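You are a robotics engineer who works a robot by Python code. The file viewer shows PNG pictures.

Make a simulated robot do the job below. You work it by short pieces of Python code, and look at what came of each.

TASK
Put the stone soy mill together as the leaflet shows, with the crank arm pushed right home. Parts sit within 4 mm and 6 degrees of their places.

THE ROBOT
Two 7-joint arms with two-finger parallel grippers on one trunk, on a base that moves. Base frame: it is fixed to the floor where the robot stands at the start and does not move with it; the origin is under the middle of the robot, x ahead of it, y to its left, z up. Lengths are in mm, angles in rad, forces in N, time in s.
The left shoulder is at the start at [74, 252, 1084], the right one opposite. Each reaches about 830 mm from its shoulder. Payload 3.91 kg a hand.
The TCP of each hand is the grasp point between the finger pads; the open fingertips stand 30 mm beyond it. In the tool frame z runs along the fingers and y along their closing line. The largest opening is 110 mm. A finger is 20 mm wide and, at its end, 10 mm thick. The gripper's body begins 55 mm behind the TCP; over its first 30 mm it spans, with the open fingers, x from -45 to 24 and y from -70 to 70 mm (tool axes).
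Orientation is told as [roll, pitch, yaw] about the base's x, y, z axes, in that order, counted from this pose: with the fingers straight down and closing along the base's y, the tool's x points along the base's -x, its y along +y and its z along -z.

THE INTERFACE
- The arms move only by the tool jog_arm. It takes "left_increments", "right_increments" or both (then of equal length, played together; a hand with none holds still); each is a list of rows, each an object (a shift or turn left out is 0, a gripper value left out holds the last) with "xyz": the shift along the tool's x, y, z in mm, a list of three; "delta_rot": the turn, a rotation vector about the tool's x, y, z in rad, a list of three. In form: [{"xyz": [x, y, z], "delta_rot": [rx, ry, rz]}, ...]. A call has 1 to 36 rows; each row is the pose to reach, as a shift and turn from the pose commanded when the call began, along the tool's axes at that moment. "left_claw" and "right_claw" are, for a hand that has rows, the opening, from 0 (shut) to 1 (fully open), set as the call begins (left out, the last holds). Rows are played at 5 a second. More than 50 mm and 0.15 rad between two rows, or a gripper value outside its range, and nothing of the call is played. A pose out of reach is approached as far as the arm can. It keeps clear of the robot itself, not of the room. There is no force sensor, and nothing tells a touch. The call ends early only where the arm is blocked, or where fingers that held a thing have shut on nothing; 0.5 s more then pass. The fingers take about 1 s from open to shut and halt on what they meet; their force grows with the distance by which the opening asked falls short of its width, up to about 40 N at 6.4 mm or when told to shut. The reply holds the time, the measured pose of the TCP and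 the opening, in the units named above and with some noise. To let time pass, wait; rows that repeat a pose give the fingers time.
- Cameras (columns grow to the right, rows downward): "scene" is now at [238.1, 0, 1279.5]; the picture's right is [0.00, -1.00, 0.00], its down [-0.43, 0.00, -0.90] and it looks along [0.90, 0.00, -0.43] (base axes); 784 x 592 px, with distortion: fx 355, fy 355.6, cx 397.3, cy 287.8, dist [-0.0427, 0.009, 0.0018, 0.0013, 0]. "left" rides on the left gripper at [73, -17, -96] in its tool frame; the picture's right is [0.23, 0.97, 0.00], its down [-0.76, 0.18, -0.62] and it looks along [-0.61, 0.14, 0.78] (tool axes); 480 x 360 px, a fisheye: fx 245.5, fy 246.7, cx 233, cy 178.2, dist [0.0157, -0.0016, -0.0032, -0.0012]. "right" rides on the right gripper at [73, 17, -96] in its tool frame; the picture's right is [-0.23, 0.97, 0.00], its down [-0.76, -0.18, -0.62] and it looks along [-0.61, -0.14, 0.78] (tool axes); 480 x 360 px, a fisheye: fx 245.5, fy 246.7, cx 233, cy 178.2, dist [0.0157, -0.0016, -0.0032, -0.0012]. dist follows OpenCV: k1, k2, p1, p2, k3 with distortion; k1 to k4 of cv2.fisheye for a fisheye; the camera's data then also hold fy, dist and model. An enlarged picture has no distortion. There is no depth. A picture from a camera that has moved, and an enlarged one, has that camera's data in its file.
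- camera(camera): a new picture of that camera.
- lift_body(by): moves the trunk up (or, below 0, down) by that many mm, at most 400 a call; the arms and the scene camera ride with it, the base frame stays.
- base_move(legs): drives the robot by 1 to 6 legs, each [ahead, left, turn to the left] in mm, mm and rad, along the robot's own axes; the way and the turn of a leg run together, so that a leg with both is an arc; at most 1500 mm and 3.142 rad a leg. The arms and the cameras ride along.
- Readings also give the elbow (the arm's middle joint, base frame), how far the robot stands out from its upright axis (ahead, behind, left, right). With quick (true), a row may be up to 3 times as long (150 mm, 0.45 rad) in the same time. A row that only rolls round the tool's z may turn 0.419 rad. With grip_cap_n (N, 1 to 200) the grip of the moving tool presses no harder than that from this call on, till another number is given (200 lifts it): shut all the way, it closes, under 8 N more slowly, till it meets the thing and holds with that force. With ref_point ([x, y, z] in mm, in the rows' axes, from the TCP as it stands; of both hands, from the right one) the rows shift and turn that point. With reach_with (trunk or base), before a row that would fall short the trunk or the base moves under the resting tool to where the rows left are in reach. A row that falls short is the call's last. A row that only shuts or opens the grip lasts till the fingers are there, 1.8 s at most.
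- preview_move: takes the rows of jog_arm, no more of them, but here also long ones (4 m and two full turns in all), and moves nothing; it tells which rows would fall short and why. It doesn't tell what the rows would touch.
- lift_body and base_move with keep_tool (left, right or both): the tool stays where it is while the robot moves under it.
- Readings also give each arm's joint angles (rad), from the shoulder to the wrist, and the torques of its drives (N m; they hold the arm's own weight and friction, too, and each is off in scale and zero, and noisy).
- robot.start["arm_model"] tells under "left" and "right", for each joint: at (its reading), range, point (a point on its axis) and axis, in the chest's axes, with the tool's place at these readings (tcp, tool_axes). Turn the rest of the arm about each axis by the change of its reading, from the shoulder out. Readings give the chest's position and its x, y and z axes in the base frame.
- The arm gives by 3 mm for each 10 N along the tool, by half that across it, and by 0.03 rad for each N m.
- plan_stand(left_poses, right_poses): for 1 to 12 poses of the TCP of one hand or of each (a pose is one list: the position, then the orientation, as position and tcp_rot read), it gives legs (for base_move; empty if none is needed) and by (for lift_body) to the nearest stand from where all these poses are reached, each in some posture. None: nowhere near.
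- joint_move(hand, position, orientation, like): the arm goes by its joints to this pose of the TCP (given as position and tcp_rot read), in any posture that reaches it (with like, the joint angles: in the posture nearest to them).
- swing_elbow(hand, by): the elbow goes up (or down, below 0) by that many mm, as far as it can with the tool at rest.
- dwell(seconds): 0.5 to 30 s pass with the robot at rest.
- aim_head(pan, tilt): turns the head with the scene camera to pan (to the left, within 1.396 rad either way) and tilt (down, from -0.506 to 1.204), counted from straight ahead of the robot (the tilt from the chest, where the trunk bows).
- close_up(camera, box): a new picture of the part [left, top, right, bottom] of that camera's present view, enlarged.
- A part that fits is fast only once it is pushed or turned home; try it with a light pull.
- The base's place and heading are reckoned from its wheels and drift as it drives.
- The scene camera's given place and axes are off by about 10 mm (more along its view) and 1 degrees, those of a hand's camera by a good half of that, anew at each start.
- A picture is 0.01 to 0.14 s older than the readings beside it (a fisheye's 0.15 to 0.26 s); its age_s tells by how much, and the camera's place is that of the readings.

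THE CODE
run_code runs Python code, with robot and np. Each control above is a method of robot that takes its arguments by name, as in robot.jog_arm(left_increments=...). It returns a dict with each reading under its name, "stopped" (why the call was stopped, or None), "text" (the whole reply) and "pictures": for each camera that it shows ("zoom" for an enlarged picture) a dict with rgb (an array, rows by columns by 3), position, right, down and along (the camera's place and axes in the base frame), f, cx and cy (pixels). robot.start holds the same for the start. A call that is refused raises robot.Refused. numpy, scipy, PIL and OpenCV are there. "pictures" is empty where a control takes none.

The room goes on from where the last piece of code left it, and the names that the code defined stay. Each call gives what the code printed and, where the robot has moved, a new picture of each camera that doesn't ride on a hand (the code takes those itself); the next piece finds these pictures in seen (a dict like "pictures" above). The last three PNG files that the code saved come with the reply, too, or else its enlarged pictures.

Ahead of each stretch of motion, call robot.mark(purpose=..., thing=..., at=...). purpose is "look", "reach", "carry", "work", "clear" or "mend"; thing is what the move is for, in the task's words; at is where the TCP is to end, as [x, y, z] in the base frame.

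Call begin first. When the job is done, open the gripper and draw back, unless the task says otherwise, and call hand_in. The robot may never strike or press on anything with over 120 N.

Request:
begin()

```text
The code runs in /workdir/runs/start0.
t: 0.0
left_position: [326.6, 165.3, 1180.0]
left_tcp_rot: [0.0, 0.0, 0.001]
left_opening: 110.2
left_joint angles: [2.749, 0.71, -1.323, 2.019, 2.337, -1.897, 1.508]
left_joint torques: [16.67, -2.22, 5.25, -3.83, -0.08, 0.07, -0.03]
left_elbow: [285.0, 448.0, 1252.4]
right_position: [402.4, -158.1, 1177.5]
right_tcp_rot: [0.0, -0.001, 0.002]
right_opening: 110.2
right_joint angles: [2.574, 0.613, -1.251, 1.806, -1.012, 2.011, -1.756]
right_joint torques: [13.35, -1.14, 5.94, -2.62, -0.03, 0.09, -0.08]
right_elbow: [327.2, -417.5, 1220.1]
trunk travel left (down, up): [-348.0, 166.0]
robot x, y, heading: [1.0, -0.6, 0.004]
stands out: [448.0, 307.0, 517.0, 492.0]
chest position: [56.1, -0.4, 1093.5]
chest axes: [[0.8583, 0.0, -0.5131], [0.0, 1.0, 0.0], [0.5131, 0.0, 0.8583]]
head pan, tilt: [0.0, 0.445]
at 0 s; pictures: scene
```

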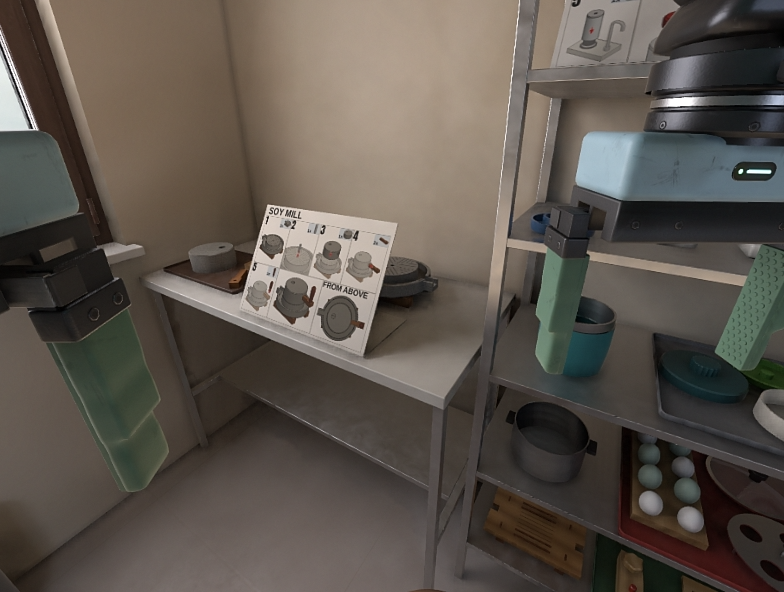

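```python
from PIL import Image
import json
def save(p,name):
    Image.fromarray(p['rgb']).save(name)
print(robot.start.keys())
print(robot.start['arm_model'])
print({k:v for k,v in robot.start['pictures']['scene'].items() if k!='rgb'})
r=robot.close_up(camera='scene',box=[230,195,410,365]); save(r['pictures']['zoom'],'a.png')
print({k:v for k,v in r['pictures']['zoom'].items() if k!='rgb'}, r['pictures']['zoom']['rgb'].shape)
r=robot.close_up(camera='scene',box=[150,215,280,315]); save(r['pictures']['zoom'],'b.png')
r=robot.close_up(camera='scene',box=[350,230,480,330]); save(r['pictures']['zoom'],'c.png')
```

```text
dict_keys(['stopped', 'text', 't', 'left_position', 'left_tcp_rot', 'left_opening', 'left_joint angles', 'left_joint torques', 'left_elbow', 'right_position', 'right_tcp_rot', 'right_opening', 'right_joint angles', 'right_joint torques', 'right_elbow', 'trunk travel left (down, up)', 'robot x, y, heading', 'stands out', 'chest position', 'chest axes', 'head pan, tilt', 'pictures', 'arm_model'])
{'left': {'at': [2.74977, 0.70983, -1.32244, 2.01952, 2.33717, -1.89682, 1.50727], 'range': [[-1.15192, 2.96706], [-0.40143, 2.56563], [-2.56563, 2.56563], [0.03491, 2.51327], [-2.86234, 2.86234], [-2.00713, 2.00713], [-3.00197, 3.00197]], 'point': [[20.0, 182.0, 0.0], [20.0, 252.0, 0.0], [48.9, 317.1, 70.0], [116.8, 446.8, 253.6], [113.8, 362.0, 311.5], [90.2, 164.5, 375.5], [118.4, 164.5, 328.3]], 'axis': [[0.0, -1.0, 0.0], [-0.9242, 0.0, 0.382], [-0.2897, -0.6517, -0.7009], [0.957, -0.1864, -0.2222], [0.1129, 0.9451, -0.3065], [-0.8562, -0.064, -0.5126], [-0.5137, 0.0008, 0.858]], 'slides': [False, False, False, False, False, False, False], 'tcp': [187.8, 164.4, 212.5], 'tool_axes': [[-0.858, -0.0005, -0.5137], [0.0, 1.0, -0.0009], [0.5137, -0.0008, -0.858]]},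 'right': {'at': [2.57506, 0.61191, -1.25158, 1.80607, -1.01229, 2.00992, -1.7558], 'range': [[-1.15192, 2.96706], [-0.40143, 2.56563], [-2.56563, 2.56563], [0.03491, 2.51327], [-2.86234, 2.86234], [-2.00713, 2.00713], [-3.00197, 3.00197]], 'point': [[20.0, -182.0, 0.0], [20.0, -252.0, 0.0], [63.9, -309.3, 69.0], [167.1, -419.8, 248.7], [172.7, -343.7, 317.5], [156.9, -157.9, 411.6], [185.2, -157.9, 364.4]], 'axis': [[0.0, -1.0, 0.0], [0.8437, 0.0, -0.5367], [0.4394, -0.5744, 0.6907], [-0.8979, -0.2569, 0.3575], [-0.0753, 0.8897, 0.4504], [-0.8437, 0.1839, -0.5044], [0.5131, 0.0, -0.8583]], 'slides': [False, False, False, False, False, False, False], 'tcp': [254.4, -157.9, 248.5], 'tool_axes': [[-0.8583, 0.0, -0.5131], [0.0, 1.0, 0.0], [0.5131, 0.0, -0.8583]]}}
{'position': array([ 238.1,    0. , 1279.5]), 'right': array([ 0., -1.,  0.]), 'down': array([-0.4299,  0.    , -0.9029]), 'along': array([ 0.9029,  0.    , -0.4299]), 'f': 355.0, 'cx': 397.3, 'cy': 287.8, 'fy': 355.6, 'dist': array([-0.0427,  0.009 ,  0.0018,  0.0013,  0.    ]), 'model': 'radial', 'age_s': 0.02}
{'position': array([ 238.1,    0. , 1279.5]), 'right': array([ 0., -1.,  0.]), 'down': array([-0.4299,  0.    , -0.9029]), 'along': array([ 0.9029,  0.    , -0.4299]), 'f': 1220.6, 'cx': 662.0, 'cy': 323.6, 'age_s': 0.02} (591, 784, 3)
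at 0 s; pictures: a.png, b.png, c.png
```

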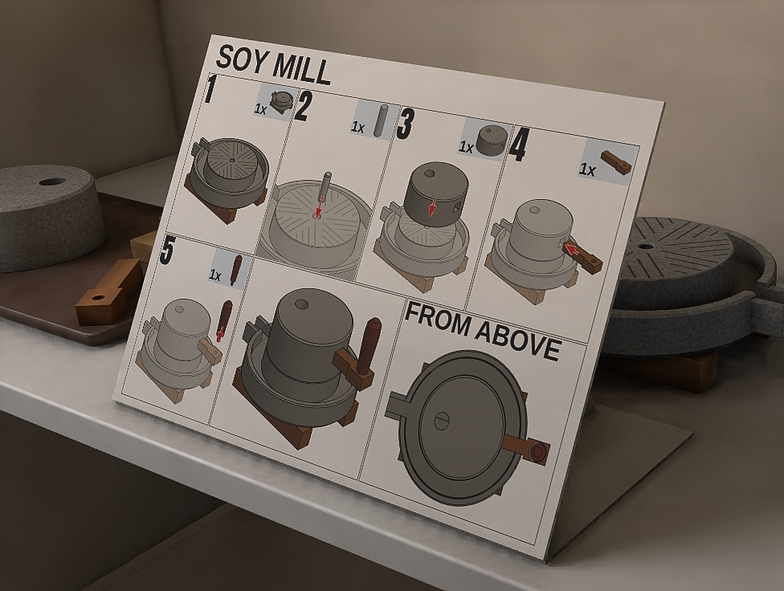

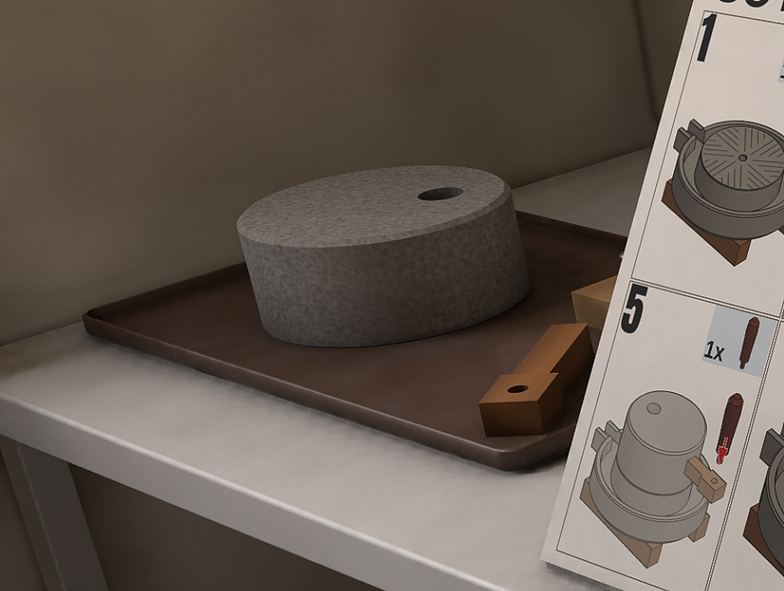

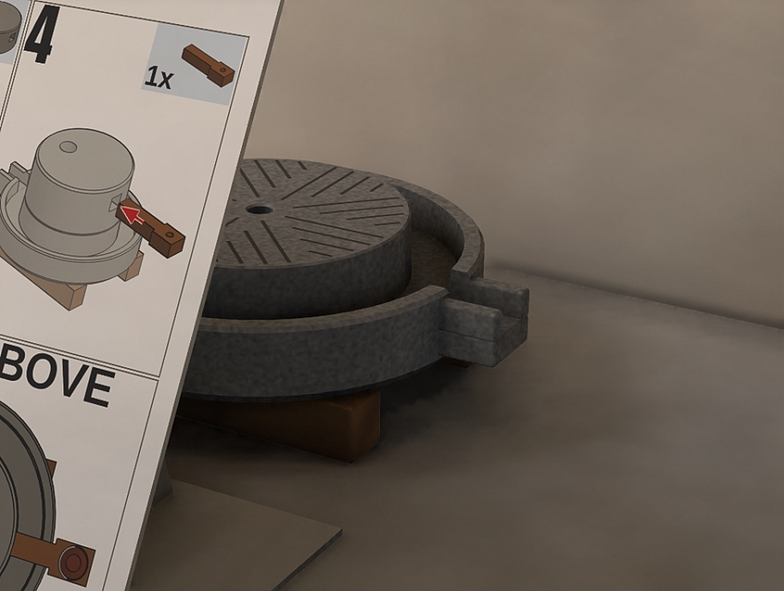

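```python
r=robot.close_up(camera='scene',box=[250,210,325,280]); save(r['pictures']['zoom'],'a.png')
r=robot.close_up(camera='scene',box=[310,220,395,290]); save(r['pictures']['zoom'],'b.png')
r=robot.close_up(camera='scene',box=[265,268,380,355]); save(r['pictures']['zoom'],'c.png')
```

```text
at 0 s; pictures: a.png, b.png, c.png
```

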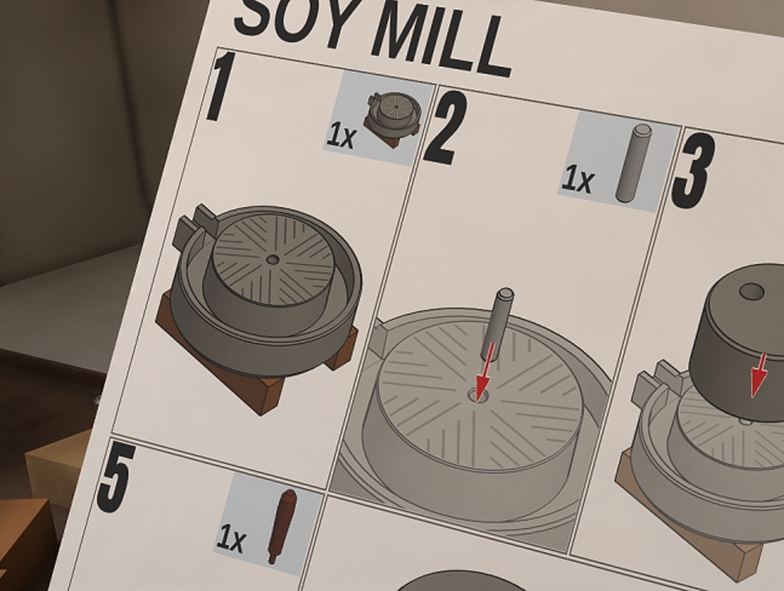

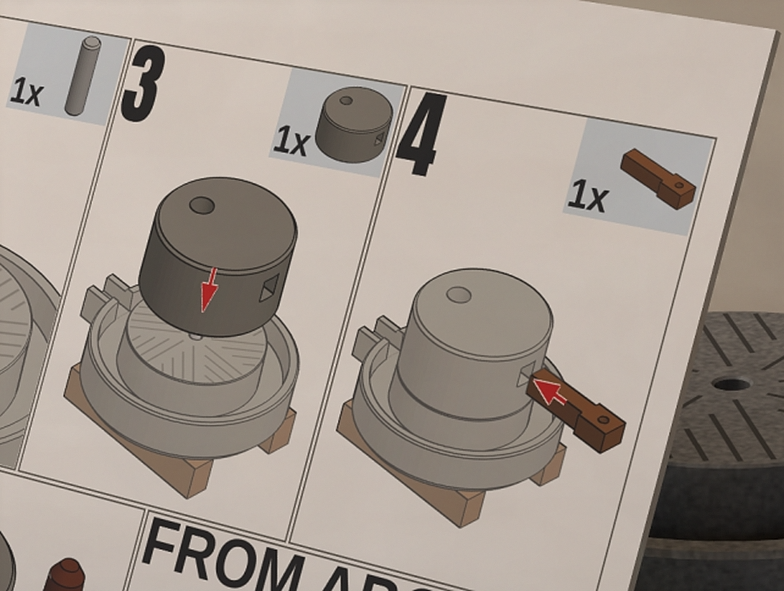

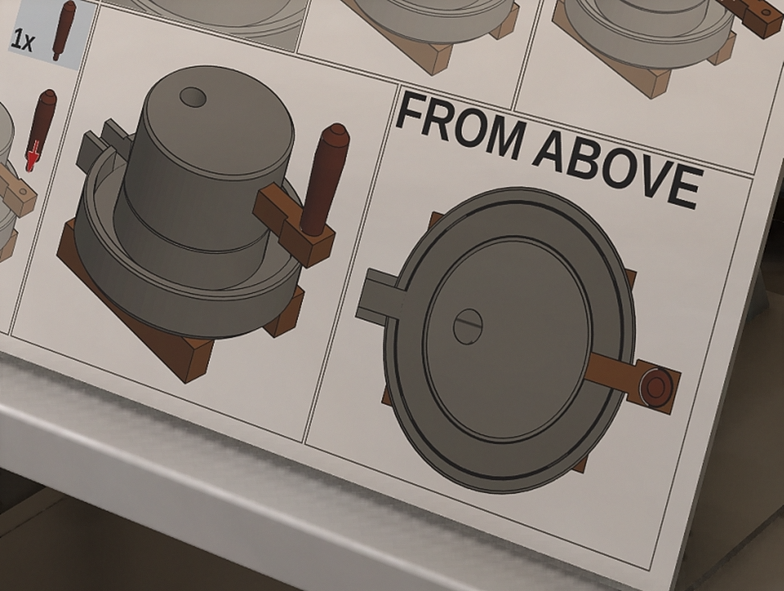

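```python
import cv2
from scipy.spatial.transform import Rotation as Rot
np.set_printoptions(precision=3,suppress=True,linewidth=150)
def ray(p,u,v):
    K=np.array([[p['f'],0,p['cx']],[0,p.get('fy',p['f']),p['cy']],[0,0,1.]])
    pt=np.array([[[u,v]]],float)
    if 'dist' in p and p.get('dist') is not None:
        if p.get('model')=='radial':
            n=cv2.undistortPoints(pt,K,np.array(p['dist'],float))[0,0]
        else:
            n=cv2.fisheye.undistortPoints(pt,K,np.array(p['dist'],float)[:4])[0,0]
    else:
        n=np.array([(u-K[0,2])/K[0,0],(v-K[1,2])/K[1,1]])
    d=np.array(p['right'])*n[0]+np.array(p['down'])*n[1]+np.array(p['along'])
    return np.array(p['position'],float),d/np.linalg.norm(d)
def onz(p,u,v,z):
    o,d=ray(p,u,v); return o+d*(z-o[2])/d[2]
def proj(p,P):
    P=np.atleast_2d(np.array(P,float))-np.array(p['position'])
    c=np.stack([P@np.array(p['right']),P@np.array(p['down']),P@np.array(p['along'])],1)
    K=np.array([[p['f'],0,p['cx']],[0,p.get('fy',p['f']),p['cy']],[0,0,1.]])
    if 'dist' in p and p.get('dist') is not None:
        if p.get('model')=='radial':
            return cv2.projectPoints(c,np.zeros(3),np.zeros(3),K,np.array(p['dist'],float))[0][:,0]
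        return cv2.fisheye.projectPoints(c[None],np.zeros(3),np.zeros(3),K,np.array(p['dist'],float)[:4])[0][0]
    return np.stack([K[0,0]*c[:,0]/c[:,2]+K[0,2],K[1,1]*c[:,1]/c[:,2]+K[1,2]],1)
def tri(obs):
    A=np.zeros((3,3));b=np.zeros(3);rs=[]
    for p,u,v in obs:
        o,d=ray(p,u,v);M=np.eye(3)-np.outer(d,d);A+=M;b+=M@o;rs.append((o,M))
    X=np.linalg.solve(A,b)
    return X,[np.linalg.norm(M@(X-o)) for o,M in rs]
s0=robot.start['pictures']['scene']
print('left front foot',onz(s0,204,446,0))
print('shelf foot',onz(s0,460,577,0))
print('floor corner',onz(s0,255,402,0), onz(s0,30,572,0))
for z in (700,750,800,850,900):
    print(z,'FL',onz(s0,141,277,z),'FR',onz(s0,444,398,z),'BR',onz(s0,516,292,z),'leaf',onz(s0,239,311,z),onz(s0,363,357,z))
Image.fromarray(s0['rgb']).resize((1568,1184),Image.LANCZOS).save('a.png')
for c in ('left','right'):
    r=robot.camera(camera=c); save(r['pictures'][c],c+'.png')
```

```text
left front foot [1318.653  848.176    0.   ]
shelf foot [ 829.815 -194.909    0.   ]
floor corner [1590.166  718.137    0.   ] [ 824.856 1176.751    0.   ]
700 FL [1563.084 1068.859  700.   ] FR [ 865.627 -107.536  700.   ] BR [1419.533 -441.432  700.   ] leaf [1274.685  533.748  700.   ] [1021.685   92.628  700.   ]
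750 FL [1448.762  976.637  750.   ] FR [811.483 -98.257 750.   ] BR [1317.597 -403.345  750.   ] leaf [1185.247  487.695  750.   ] [954.076  84.635 750.   ]
800 FL [1334.441  884.414  800.   ] FR [757.339 -88.979 800.   ] BR [1215.662 -365.257  800.   ] leaf [1095.809  441.643  800.   ] [886.467  76.643 800.   ]
850 FL [1220.12   792.192  850.   ] FR [703.196 -79.701 850.   ] BR [1113.726 -327.17   850.   ] leaf [1006.371  395.59   850.   ] [818.858  68.651 850.   ]
900 FL [1105.799  699.969  900.   ] FR [649.052 -70.422 900.   ] BR [1011.791 -289.083  900.   ] leaf [916.934 349.538 900.   ] [751.25   60.659 900.   ]
at 0 s; pictures: a.png, left.png, right.png
```

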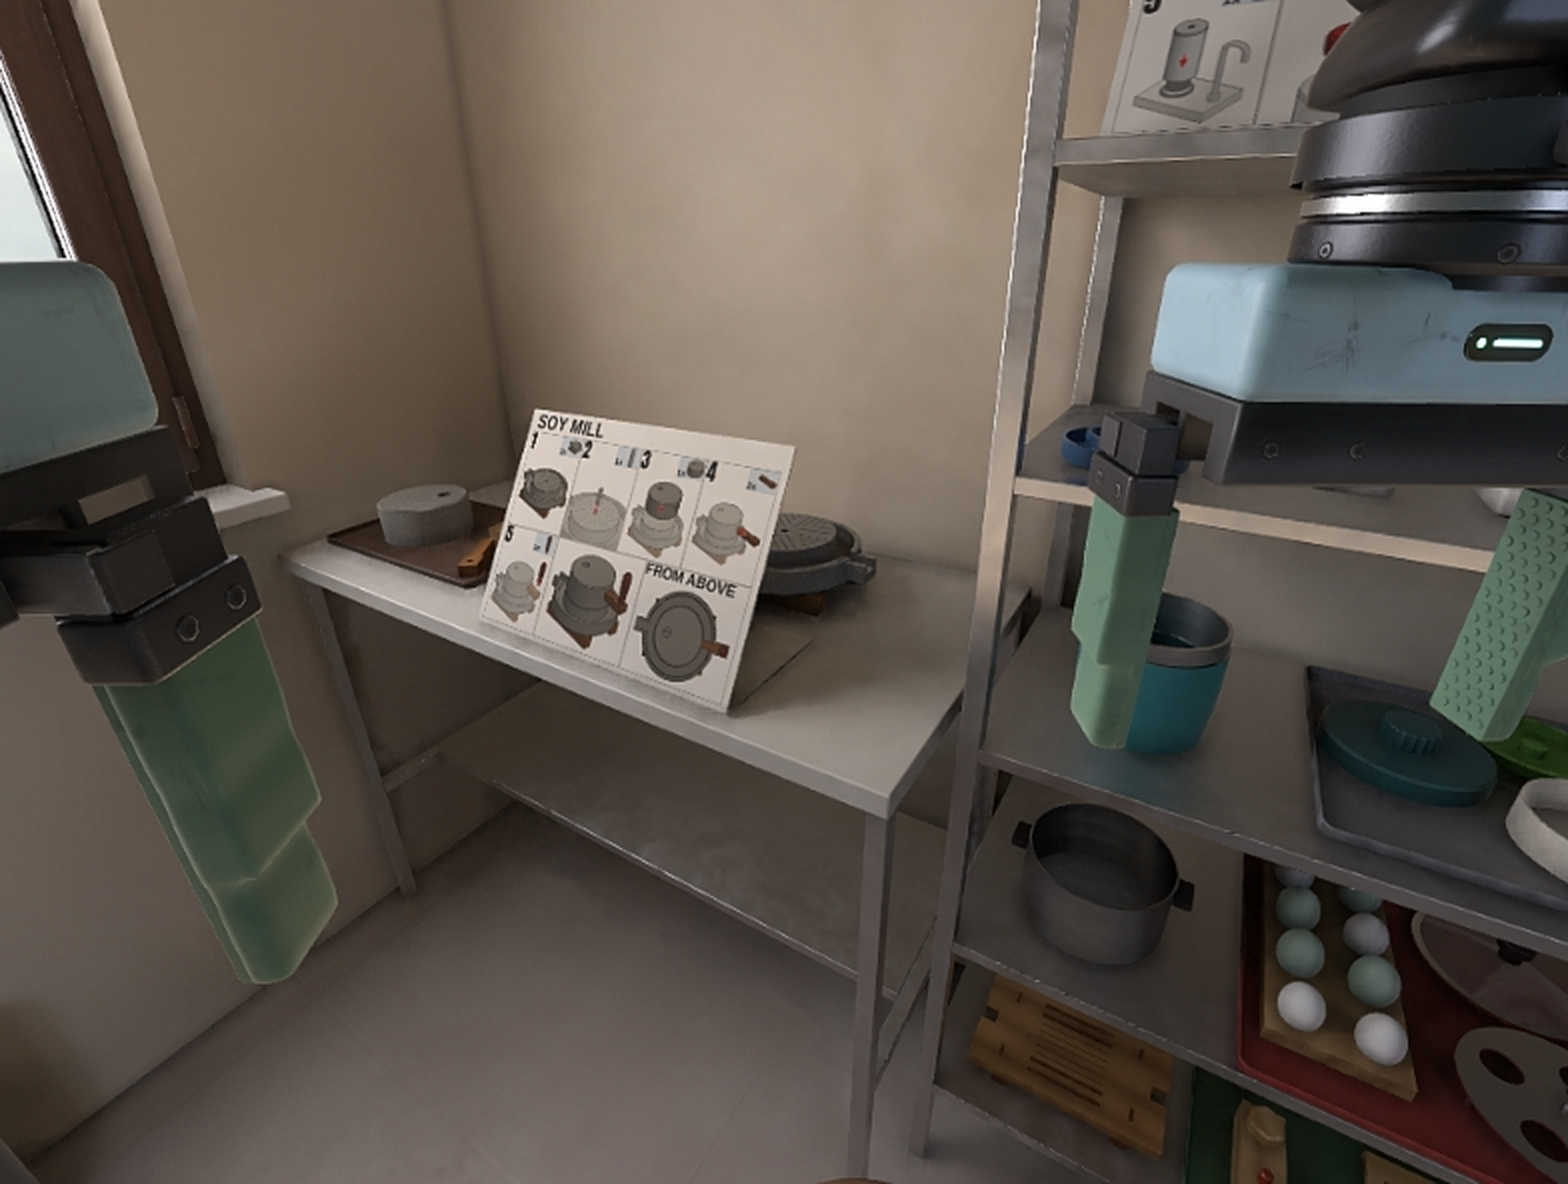

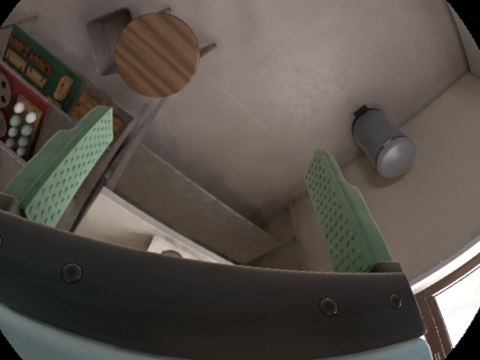

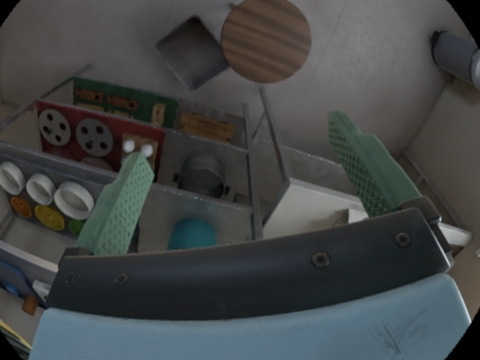

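```python
L0=robot.camera(camera='left')['pictures']['left']; R0=robot.camera(camera='right')['pictures']['right']
print({k:v for k,v in L0.items() if k!='rgb'})
print('stool',tri([(L0,157,54),(R0,266,38)]))
print('table corner',tri([(L0,104,188),(R0,291,181),(s0,444,398)]))
print('pedal bin top',tri([(L0,396,158),(R0,485,72)]))
print('pedal bin floor',onz(L0,369,128,0),onz(R0,447,50,0), onz(L0,360,110,0))
print('wall floor',onz(L0,470,70,0),onz(L0,410,118,0),onz(L0,300,200,0),onz(L0,450,10,0))
print('table leg',onz(R0,262,88,0), 'shelf leg',onz(R0,245,105,0),onz(R0,90,65,0))
Image.fromarray(L0['rgb']).resize((1440,1080),Image.LANCZOS).save('a.png')
Image.fromarray(R0['rgb']).resize((1440,1080),Image.LANCZOS).save('b.png')
```

```text
{'position': array([ 254.9,  147.3, 1275.1]), 'right': array([-0.226,  0.974, -0.001]), 'down': array([0.761, 0.177, 0.623]), 'along': array([ 0.607,  0.14 , -0.782]), 'f': 245.5, 'cx': 233.0, 'cy': 178.2, 'fy': 246.7, 'dist': array([ 0.016, -0.002, -0.003, -0.001]), 'model': 'fisheye', 'age_s': 0.241}
stool (array([431.877, -61.   , 487.451]), [np.float64(0.9190587965401666), np.float64(0.9190587965401876)])
table corner (array([698.051, -85.955, 848.413]), [np.float64(5.631623511463226), np.float64(3.820900482382322), np.float64(8.029976162481795)])
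pedal bin top (array([ 608.098, 1006.667,  456.711]), [np.float64(4.611790722380961), np.float64(4.611790722381037)])
pedal bin floor [ 656.527 1122.849    0.   ] [ 626.059 1166.823    0.   ] [566.721 999.251  -0.   ]
wall floor [ -56.941 1760.574    0.   ] [ 486.013 1402.31     0.   ] [1332.49   901.757    0.   ] [-307.083 1357.811    0.   ]
table leg [757.652 -81.305   0.   ] shelf leg [ 835.422 -190.494    0.   ] [ 351.326 -969.131    0.   ]
at 0 s; pictures: a.png, b.png
```

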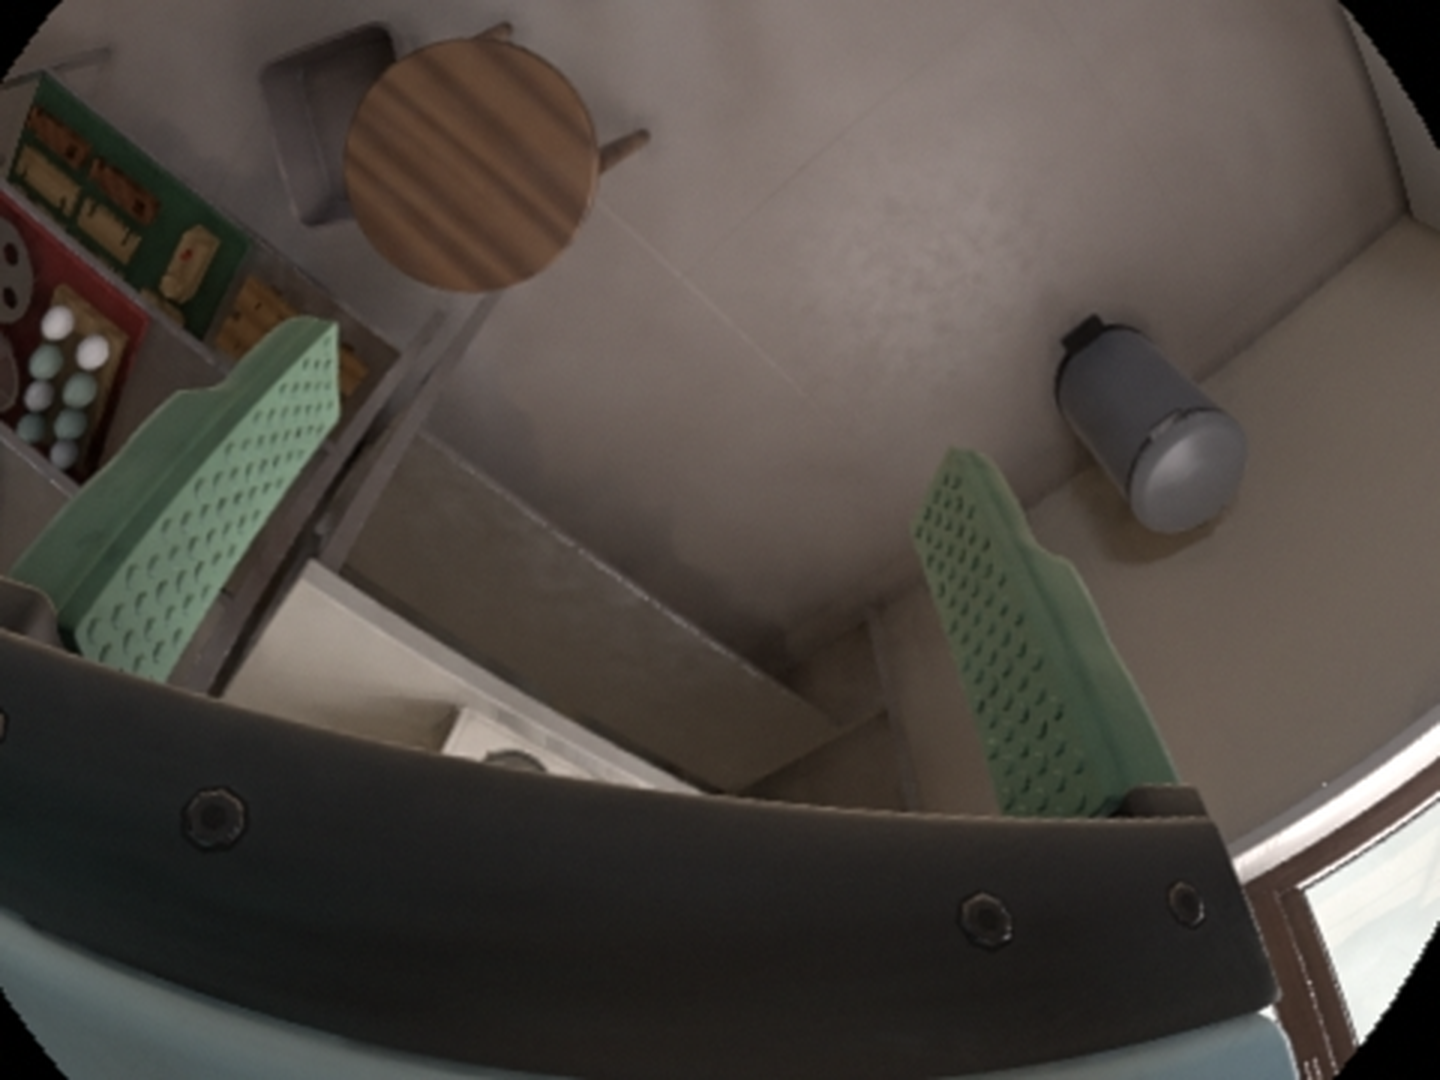

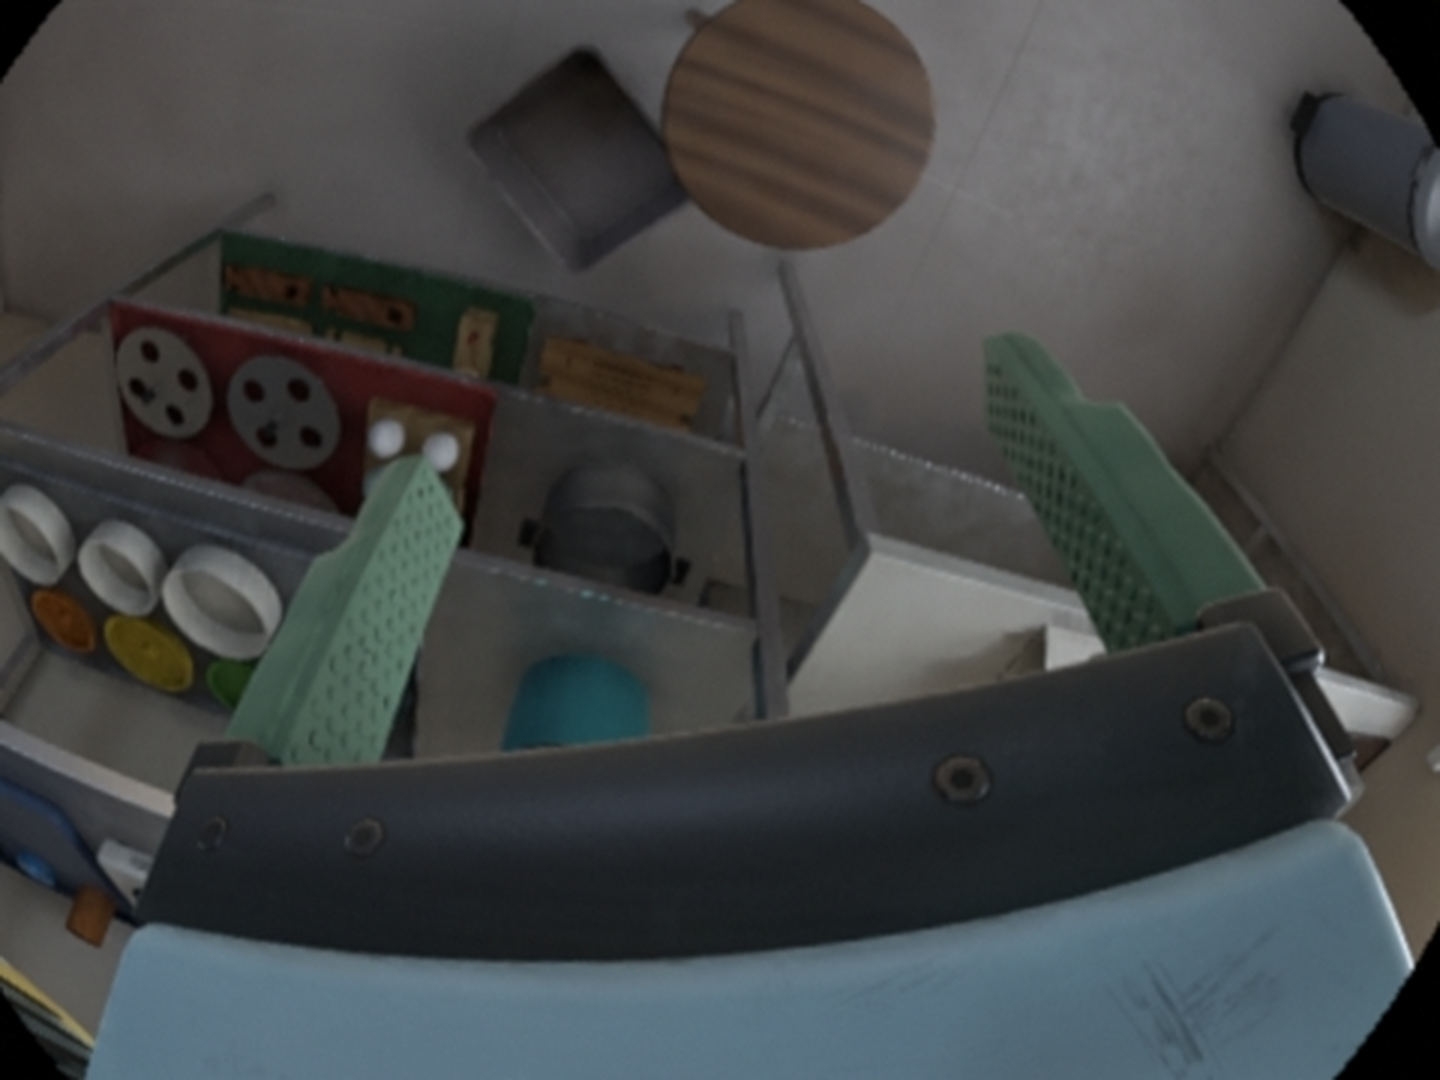

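```python
zb=robot.close_up(camera='scene',box=[150,215,280,315])['pictures']['zoom']
zc=robot.close_up(camera='scene',box=[350,230,480,330])['pictures']['zoom']
za=robot.close_up(camera='scene',box=[230,195,410,365])['pictures']['zoom']
O=np.array([700,-83,0.]);U=np.array([.859,-.511,0]);V=np.array([.511,.859,0])
def uv(P): P=np.array(P)-O; return np.array([P@U,P@V,P[2]])
print('stool legs',onz(L0,215,45,0),onz(L0,169,9,0),onz(R0,230,5,0))
print('stool rim',onz(L0,199,52,487),onz(R0,311,42,487))
print('bin', onz(L0,353,130,0),onz(L0,358,112,0),onz(L0,380,112,0))
print('stone bottom front',uv(onz(zb,400,341,853)))
for z in (905,915,925):
    pts=[onz(zb,*q,z) for q in [(237,226),(511,186),(385,236),(365,170),(440,194)]]
    print(z,[uv(q) for q in pts],np.linalg.norm(pts[0]-pts[1]))
print('mill foot',uv(onz(zc,352,462,850)))
for z in (930,940,950):
    print(z,uv(onz(zc,259,209,z)),uv(onz(zc,411,212,z)),uv(onz(zc,259,268,z)),uv(onz(zc,259,159,z)))
print('leaflet bottom',uv(onz(za,112,400,852)),uv(onz(za,546,560,852)),uv(onz(za,692,432,852)))
for z in (1080,1100,1120): print(z,uv(onz(za,212,34,z)),uv(onz(za,664,100,z)))
```

```text
stool legs [443.642  97.955   0.   ] [ 298.064 -162.585    0.   ] [ 296.264 -147.617    0.   ]
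stool rim [403.369  72.223 487.   ] [466.87   78.957 487.   ]
bin [ 703.963 1017.444    0.   ] [582.956 992.264   0.   ] [ 531.663 1143.841    0.   ]
stone bottom front [137.38  839.178 853.   ]
905 [array([120.654, 937.26 , 905.   ]), array([239.161, 868.971, 905.   ]), array([151.7  , 854.435, 905.   ]), array([214.479, 966.934, 905.   ]), array([209.784, 891.034, 905.   ])] 136.8425047252503
915 [array([105.705, 907.834, 915.   ]), array([221.047, 841.369, 915.   ]), array([135.922, 827.221, 915.   ]), array([197.024, 936.716, 915.   ]), array([192.455, 862.842, 915.   ])] 133.18849925862145
925 [array([ 90.756, 878.408, 925.   ]), array([202.934, 813.766, 925.   ]), array([120.144, 800.007, 925.   ]), array([179.57 , 906.498, 925.   ]), array([175.127, 834.651, 925.   ])] 129.53449379199262
mill foot [247.861 211.919 850.   ]
930 [303.879 291.969 930.   ] [335.442 231.894 930.   ] [247.326 257.39  930.   ] [358.212 325.19  930.   ]
940 [282.618 278.901 940.   ] [313.278 220.545 940.   ] [227.684 245.312 940.   ] [335.397 311.172 940.   ]
950 [261.357 265.834 950.   ] [291.114 209.197 950.   ] [208.041 233.234 950.   ] [312.581 297.154 950.   ]
leaflet bottom [ 19.785 568.863 852.   ] [ 24.18  189.039 852.   ] [193.874 187.903 852.   ]
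1080 [ 185.015  603.186 1080.   ] [ 197.465  212.558 1080.   ]
1100 [ 122.438  526.202 1100.   ] [ 133.641  174.734 1100.   ]
1120 [  59.862  449.217 1120.   ] [  69.816  136.91  1120.   ]
at 0 s; pictures: 012_zoom.png, 013_zoom.png, 014_zoom.png
```

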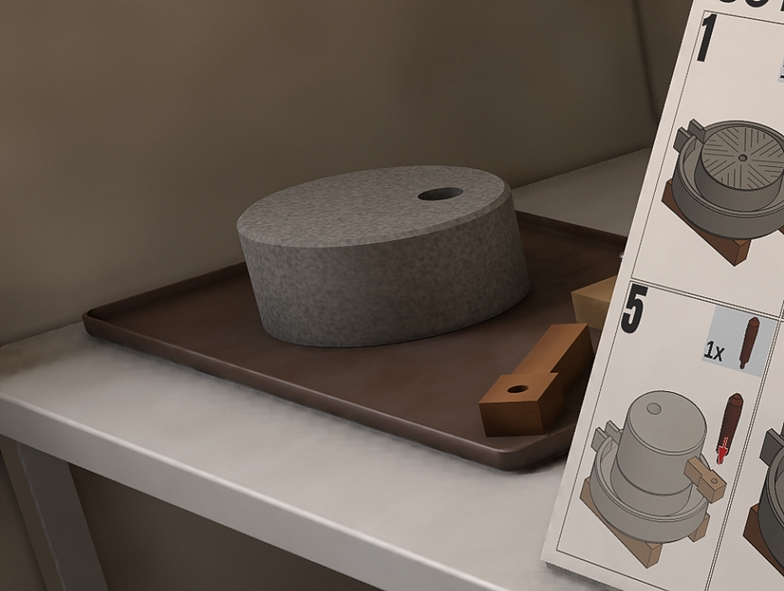

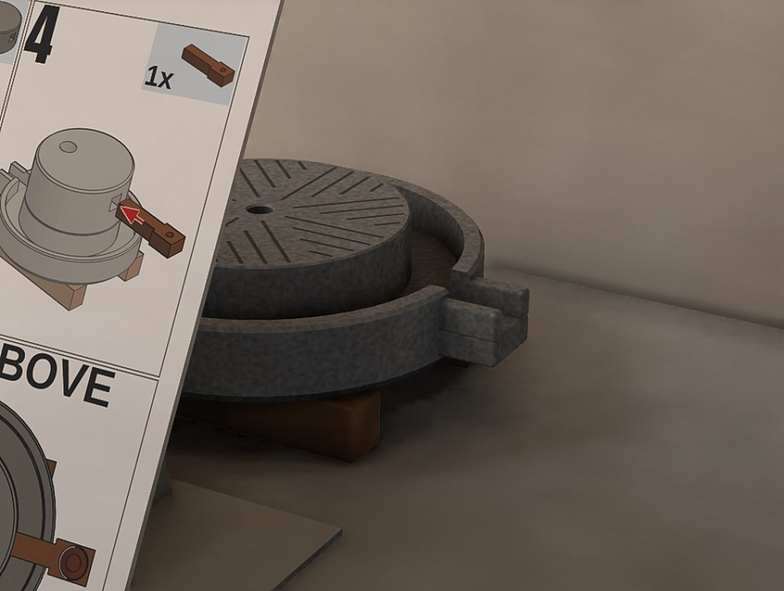

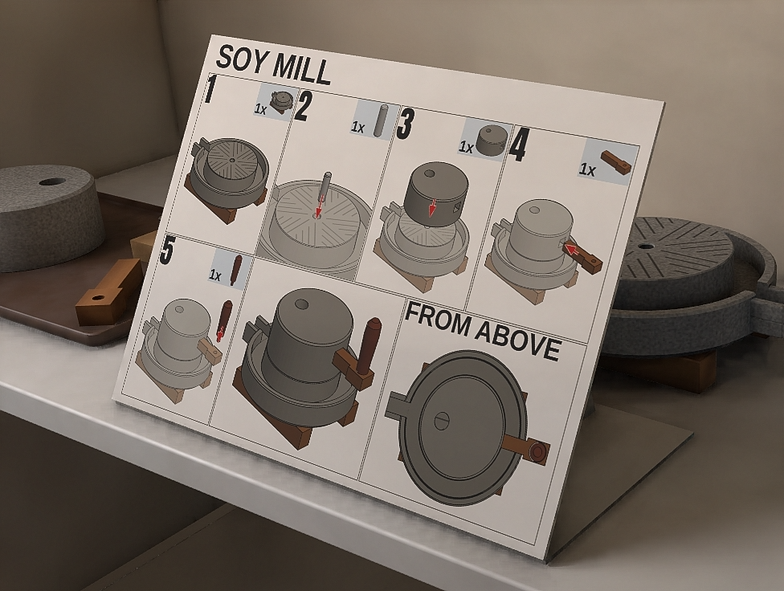

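```python
robot.mark(purpose='look',thing='floor and table',at=[326.6,165.3,1180.0])
r=robot.aim_head(pan=0.0,tilt=0.95)
print(r['text'])
```

```text
t: 1.0
left_position: [326.6, 165.2, 1180.0]
left_tcp_rot: [0.0, 0.0, 0.001]
left_opening: 110.2
left_joint angles: [2.749, 0.71, -1.323, 2.019, 2.337, -1.897, 1.508]
left_joint torques: [17.03, -2.08, 5.23, -3.79, -0.05, 0.11, -0.02]
left_elbow: [285.0, 448.0, 1252.4]
right_position: [402.4, -158.0, 1177.6]
right_tcp_rot: [0.0, -0.001, 0.002]
right_opening: 110.2
right_joint angles: [2.574, 0.613, -1.251, 1.806, -1.012, 2.011, -1.756]
right_joint torques: [13.37, -0.96, 5.7, -2.67, -0.04, 0.12, -0.01]
right_elbow: [327.2, -417.5, 1220.1]
trunk travel left (down, up): [-348.0, 166.0]
robot x, y, heading: [1.0, -0.6, 0.004]
stands out: [448.0, 307.0, 517.0, 492.0]
chest position: [56.1, -0.4, 1093.5]
chest axes: [[0.8583, 0.0, -0.5131], [0.0, 1.0, 0.0], [0.5131, 0.0, 0.8583]]
head pan, tilt: [0.0, 0.445]
cut short: leg 1
at 1 s; pictures: scene
```

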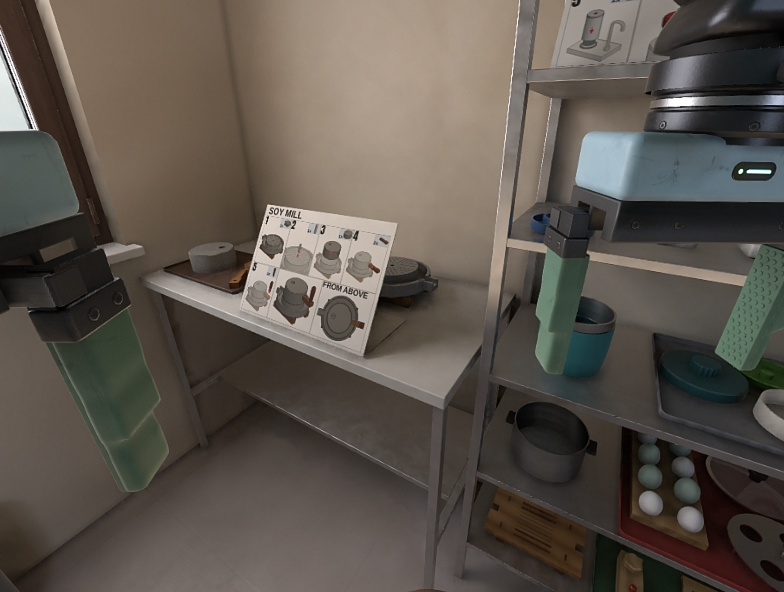

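```python
print({k:v for k,v in r.items() if k not in('text','pictures')})
def W(u,v,z): return O+U*u+V*v+np.array([0,0,z])
hd=-0.536
def pose(u,v,z,rot=(0,0,hd)): return [float(x) for x in W(u,v,z)]+list(rot)
print(robot.plan_stand(left_poses=[pose(300,360,960,(0,0,hd-1.57))],right_poses=[pose(300,220,960,(0,0,hd+1.57))]))
print(robot.plan_stand(left_poses=[pose(170,950,890,(0,0,hd-1.57))],right_poses=[pose(170,810,890,(0,0,hd+1.57))]))
print(robot.plan_stand(left_poses=[pose(300,360,960,(0,0,hd-1.57)),pose(170,950,890,(0,0,hd-1.57))],right_poses=[pose(300,220,960,(0,0,hd+1.57)),pose(170,810,890,(0,0,hd+1.57))]))
```

```text
{'stopped': None, 't': 1.0, 'left_position': [326.6, 165.2, 1180.0], 'left_tcp_rot': [0.0, 0.0, 0.001], 'left_opening': 110.2, 'left_joint angles': [2.749, 0.71, -1.323, 2.019, 2.337, -1.897, 1.508], 'left_joint torques': [17.03, -2.08, 5.23, -3.79, -0.05, 0.11, -0.02], 'left_elbow': [285.0, 448.0, 1252.4], 'right_position': [402.4, -158.0, 1177.6], 'right_tcp_rot': [0.0, -0.001, 0.002], 'right_opening': 110.2, 'right_joint angles': [2.574, 0.613, -1.251, 1.806, -1.012, 2.011, -1.756], 'right_joint torques': [13.37, -0.96, 5.7, -2.67, -0.04, 0.12, -0.01], 'right_elbow': [327.2, -417.5, 1220.1], 'trunk travel left (down, up)': [-348.0, 166.0], 'robot x, y, heading': [1.0, -0.6, 0.004], 'stands out': [448.0, 307.0, 517.0, 492.0], 'chest position': [56.1, -0.4, 1093.5], 'chest axes': [[0.8583, 0.0, -0.5131], [0.0, 1.0, 0.0], [0.5131, 0.0, 0.8583]], 'head pan, tilt': [0.0, 0.445], 'cut short': 'leg 1'}
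{'stopped': None, 'text': 'legs: [[750.0, 225.0, 0.0], [0.0, 0.0, -0.262]]\nby: 0.0', 'legs': [[750.0, 225.0, 0.0], [0.0, 0.0, -0.262]], 'by': 0.0, 'pictures': {}}
{'stopped': None, 'text': 'legs: [[825.0, 450.0, 0.0]]\nby: 0.0', 'legs': [[825.0, 450.0, 0.0]], 'by': 0.0, 'pictures': {}}
{'stopped': None, 'text': 'legs: None\nby: None', 'legs': None, 'by': None, 'pictures': {}}
at 1 s; pictures: scene
```

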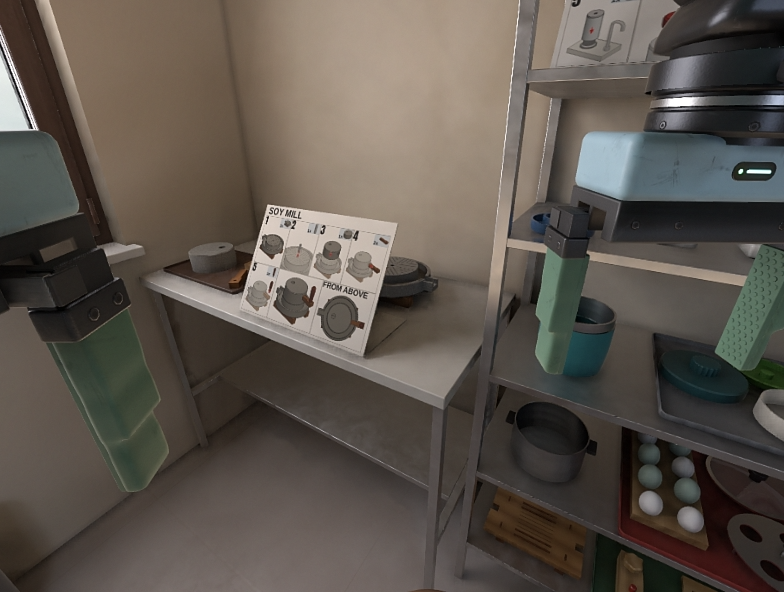

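```python
def leg_to(cur,tgt):
    d=np.array(tgt[:2])-np.array(cur[:2]); th=tgt[2]-cur[2]
    a=-(cur[2]+th/2); c,s=np.cos(a),np.sin(a)
    k=1 if abs(th)<1e-6 else (th/2)/np.sin(th/2)
    return [float(k*(c*d[0]-s*d[1])),float(k*(s*d[0]+c*d[1])),float(th)]
cur=r['robot x, y, heading']
p1=[130,460,hd]; p2=list(W(-380,550,0)[:2])+[hd]
legs=[leg_to(cur,p1),leg_to(p1,p2)]
print(legs,p2)
robot.mark(purpose='reach',thing='pin',at=[float(x) for x in W(-380+327,550+165,1340)])
r=robot.base_move(legs=legs); print(r['text'])
s1=r['pictures'].get('scene')
```

```text
[[3.424672315491509, 484.1728183490289, -0.54], [387.9170562734727, 374.22101925482934, 0.0]] [np.float64(654.63), np.float64(583.63), -0.536]
t: 9.3
left_position: [1007.8, 557.3, 1180.2]
left_tcp_rot: [0.001, 0.002, -0.524]
left_opening: 110.2
left_joint angles: [2.749, 0.71, -1.323, 2.019, 2.337, -1.897, 1.508]
left_joint torques: [16.98, -2.44, 5.12, -3.67, -0.12, 0.04, 0.01]
left_elbow: [1117.7, 822.8, 1250.9]
right_position: [912.2, 240.8, 1176.5]
right_tcp_rot: [0.0, -0.001, -0.525]
right_opening: 110.2
right_joint angles: [2.574, 0.613, -1.251, 1.806, -1.012, 2.011, -1.756]
right_joint torques: [13.13, -1.0, 5.87, -2.18, -0.01, 0.02, -0.04]
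right_elbow: [720.5, 48.2, 1219.8]
trunk travel left (down, up): [-348.0, 166.0]
robot x, y, heading: [643.0, 580.1, -0.529]
stands out: [448.0, 307.0, 516.0, 493.0]
chest position: [691.8, 548.8, 1093.9]
chest axes: [[0.7432, -0.4296, -0.5129], [0.5009, 0.8655, 0.0007], [0.4437, -0.2574, 0.8584]]
head pan, tilt: [0.0, 0.445]
at 9 s; pictures: scene
```

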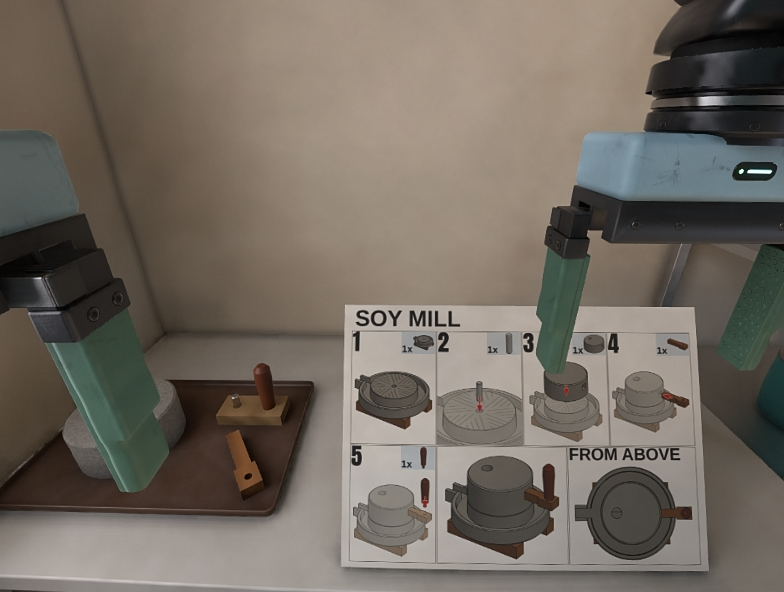

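```python
s1=seen['scene']
z1a=robot.close_up(camera='scene',box=[195,350,315,440])['pictures']['zoom']; save(z1a,'a.png')
z1b=robot.close_up(camera='scene',box=[185,420,305,510])['pictures']['zoom']; save(z1b,'b.png')
z1c=robot.close_up(camera='scene',box=[555,440,725,575])['pictures']['zoom']; save(z1c,'c.png')
```

```text
at 9 s; pictures: a.png, b.png, c.png
```

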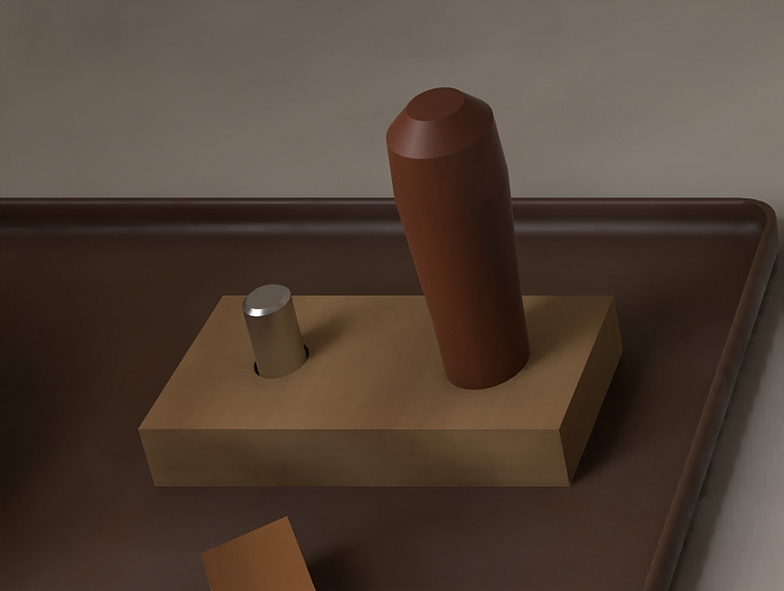

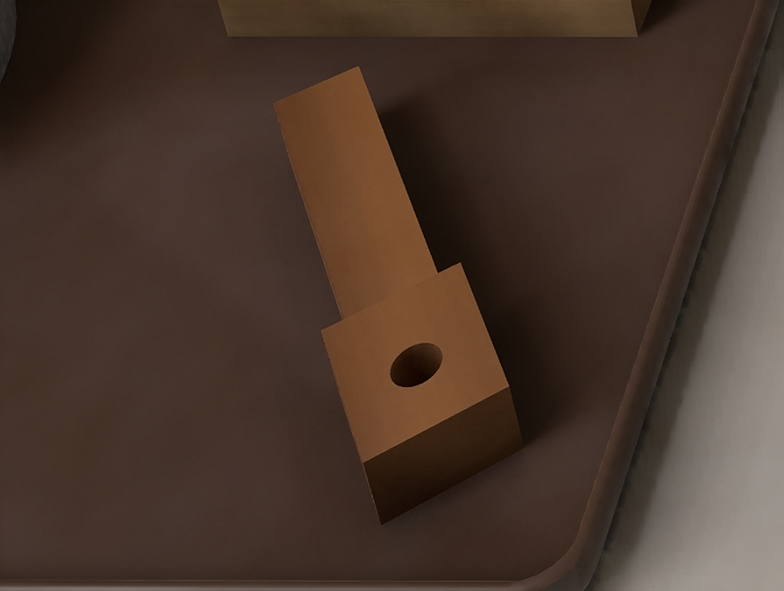

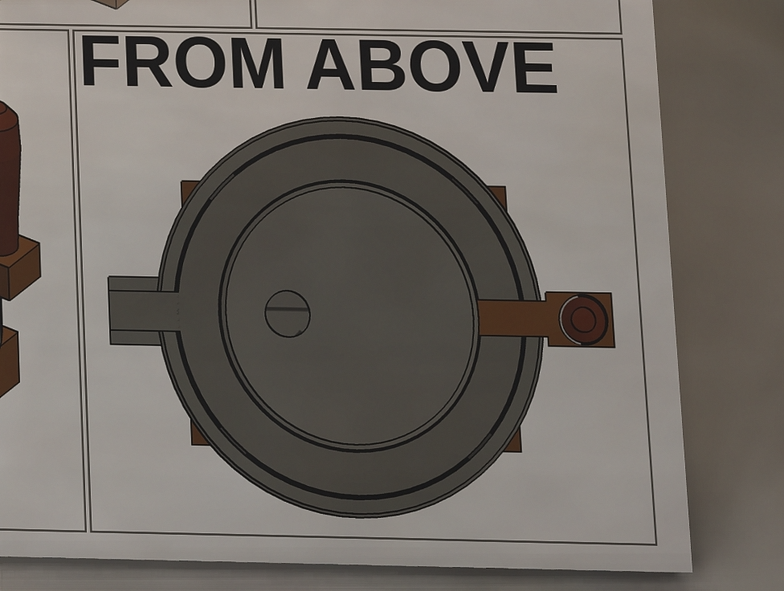

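```python
z1d=robot.close_up(camera='scene',box=[515,325,705,450])['pictures']['zoom']; save(z1d,'a.png')
z1e=robot.close_up(camera='scene',box=[345,440,570,570])['pictures']['zoom']; save(z1e,'b.png')
z1f=robot.close_up(camera='scene',box=[345,325,530,450])['pictures']['zoom']
L1=robot.camera(camera='left')['pictures']['left']; R1=robot.camera(camera='right')['pictures']['right']
Image.fromarray(np.hstack([L1['rgb'],R1['rgb']])).resize((1920,720),Image.LANCZOS).save('c.png')
```

```text
at 9 s; pictures: a.png, b.png, c.png
```

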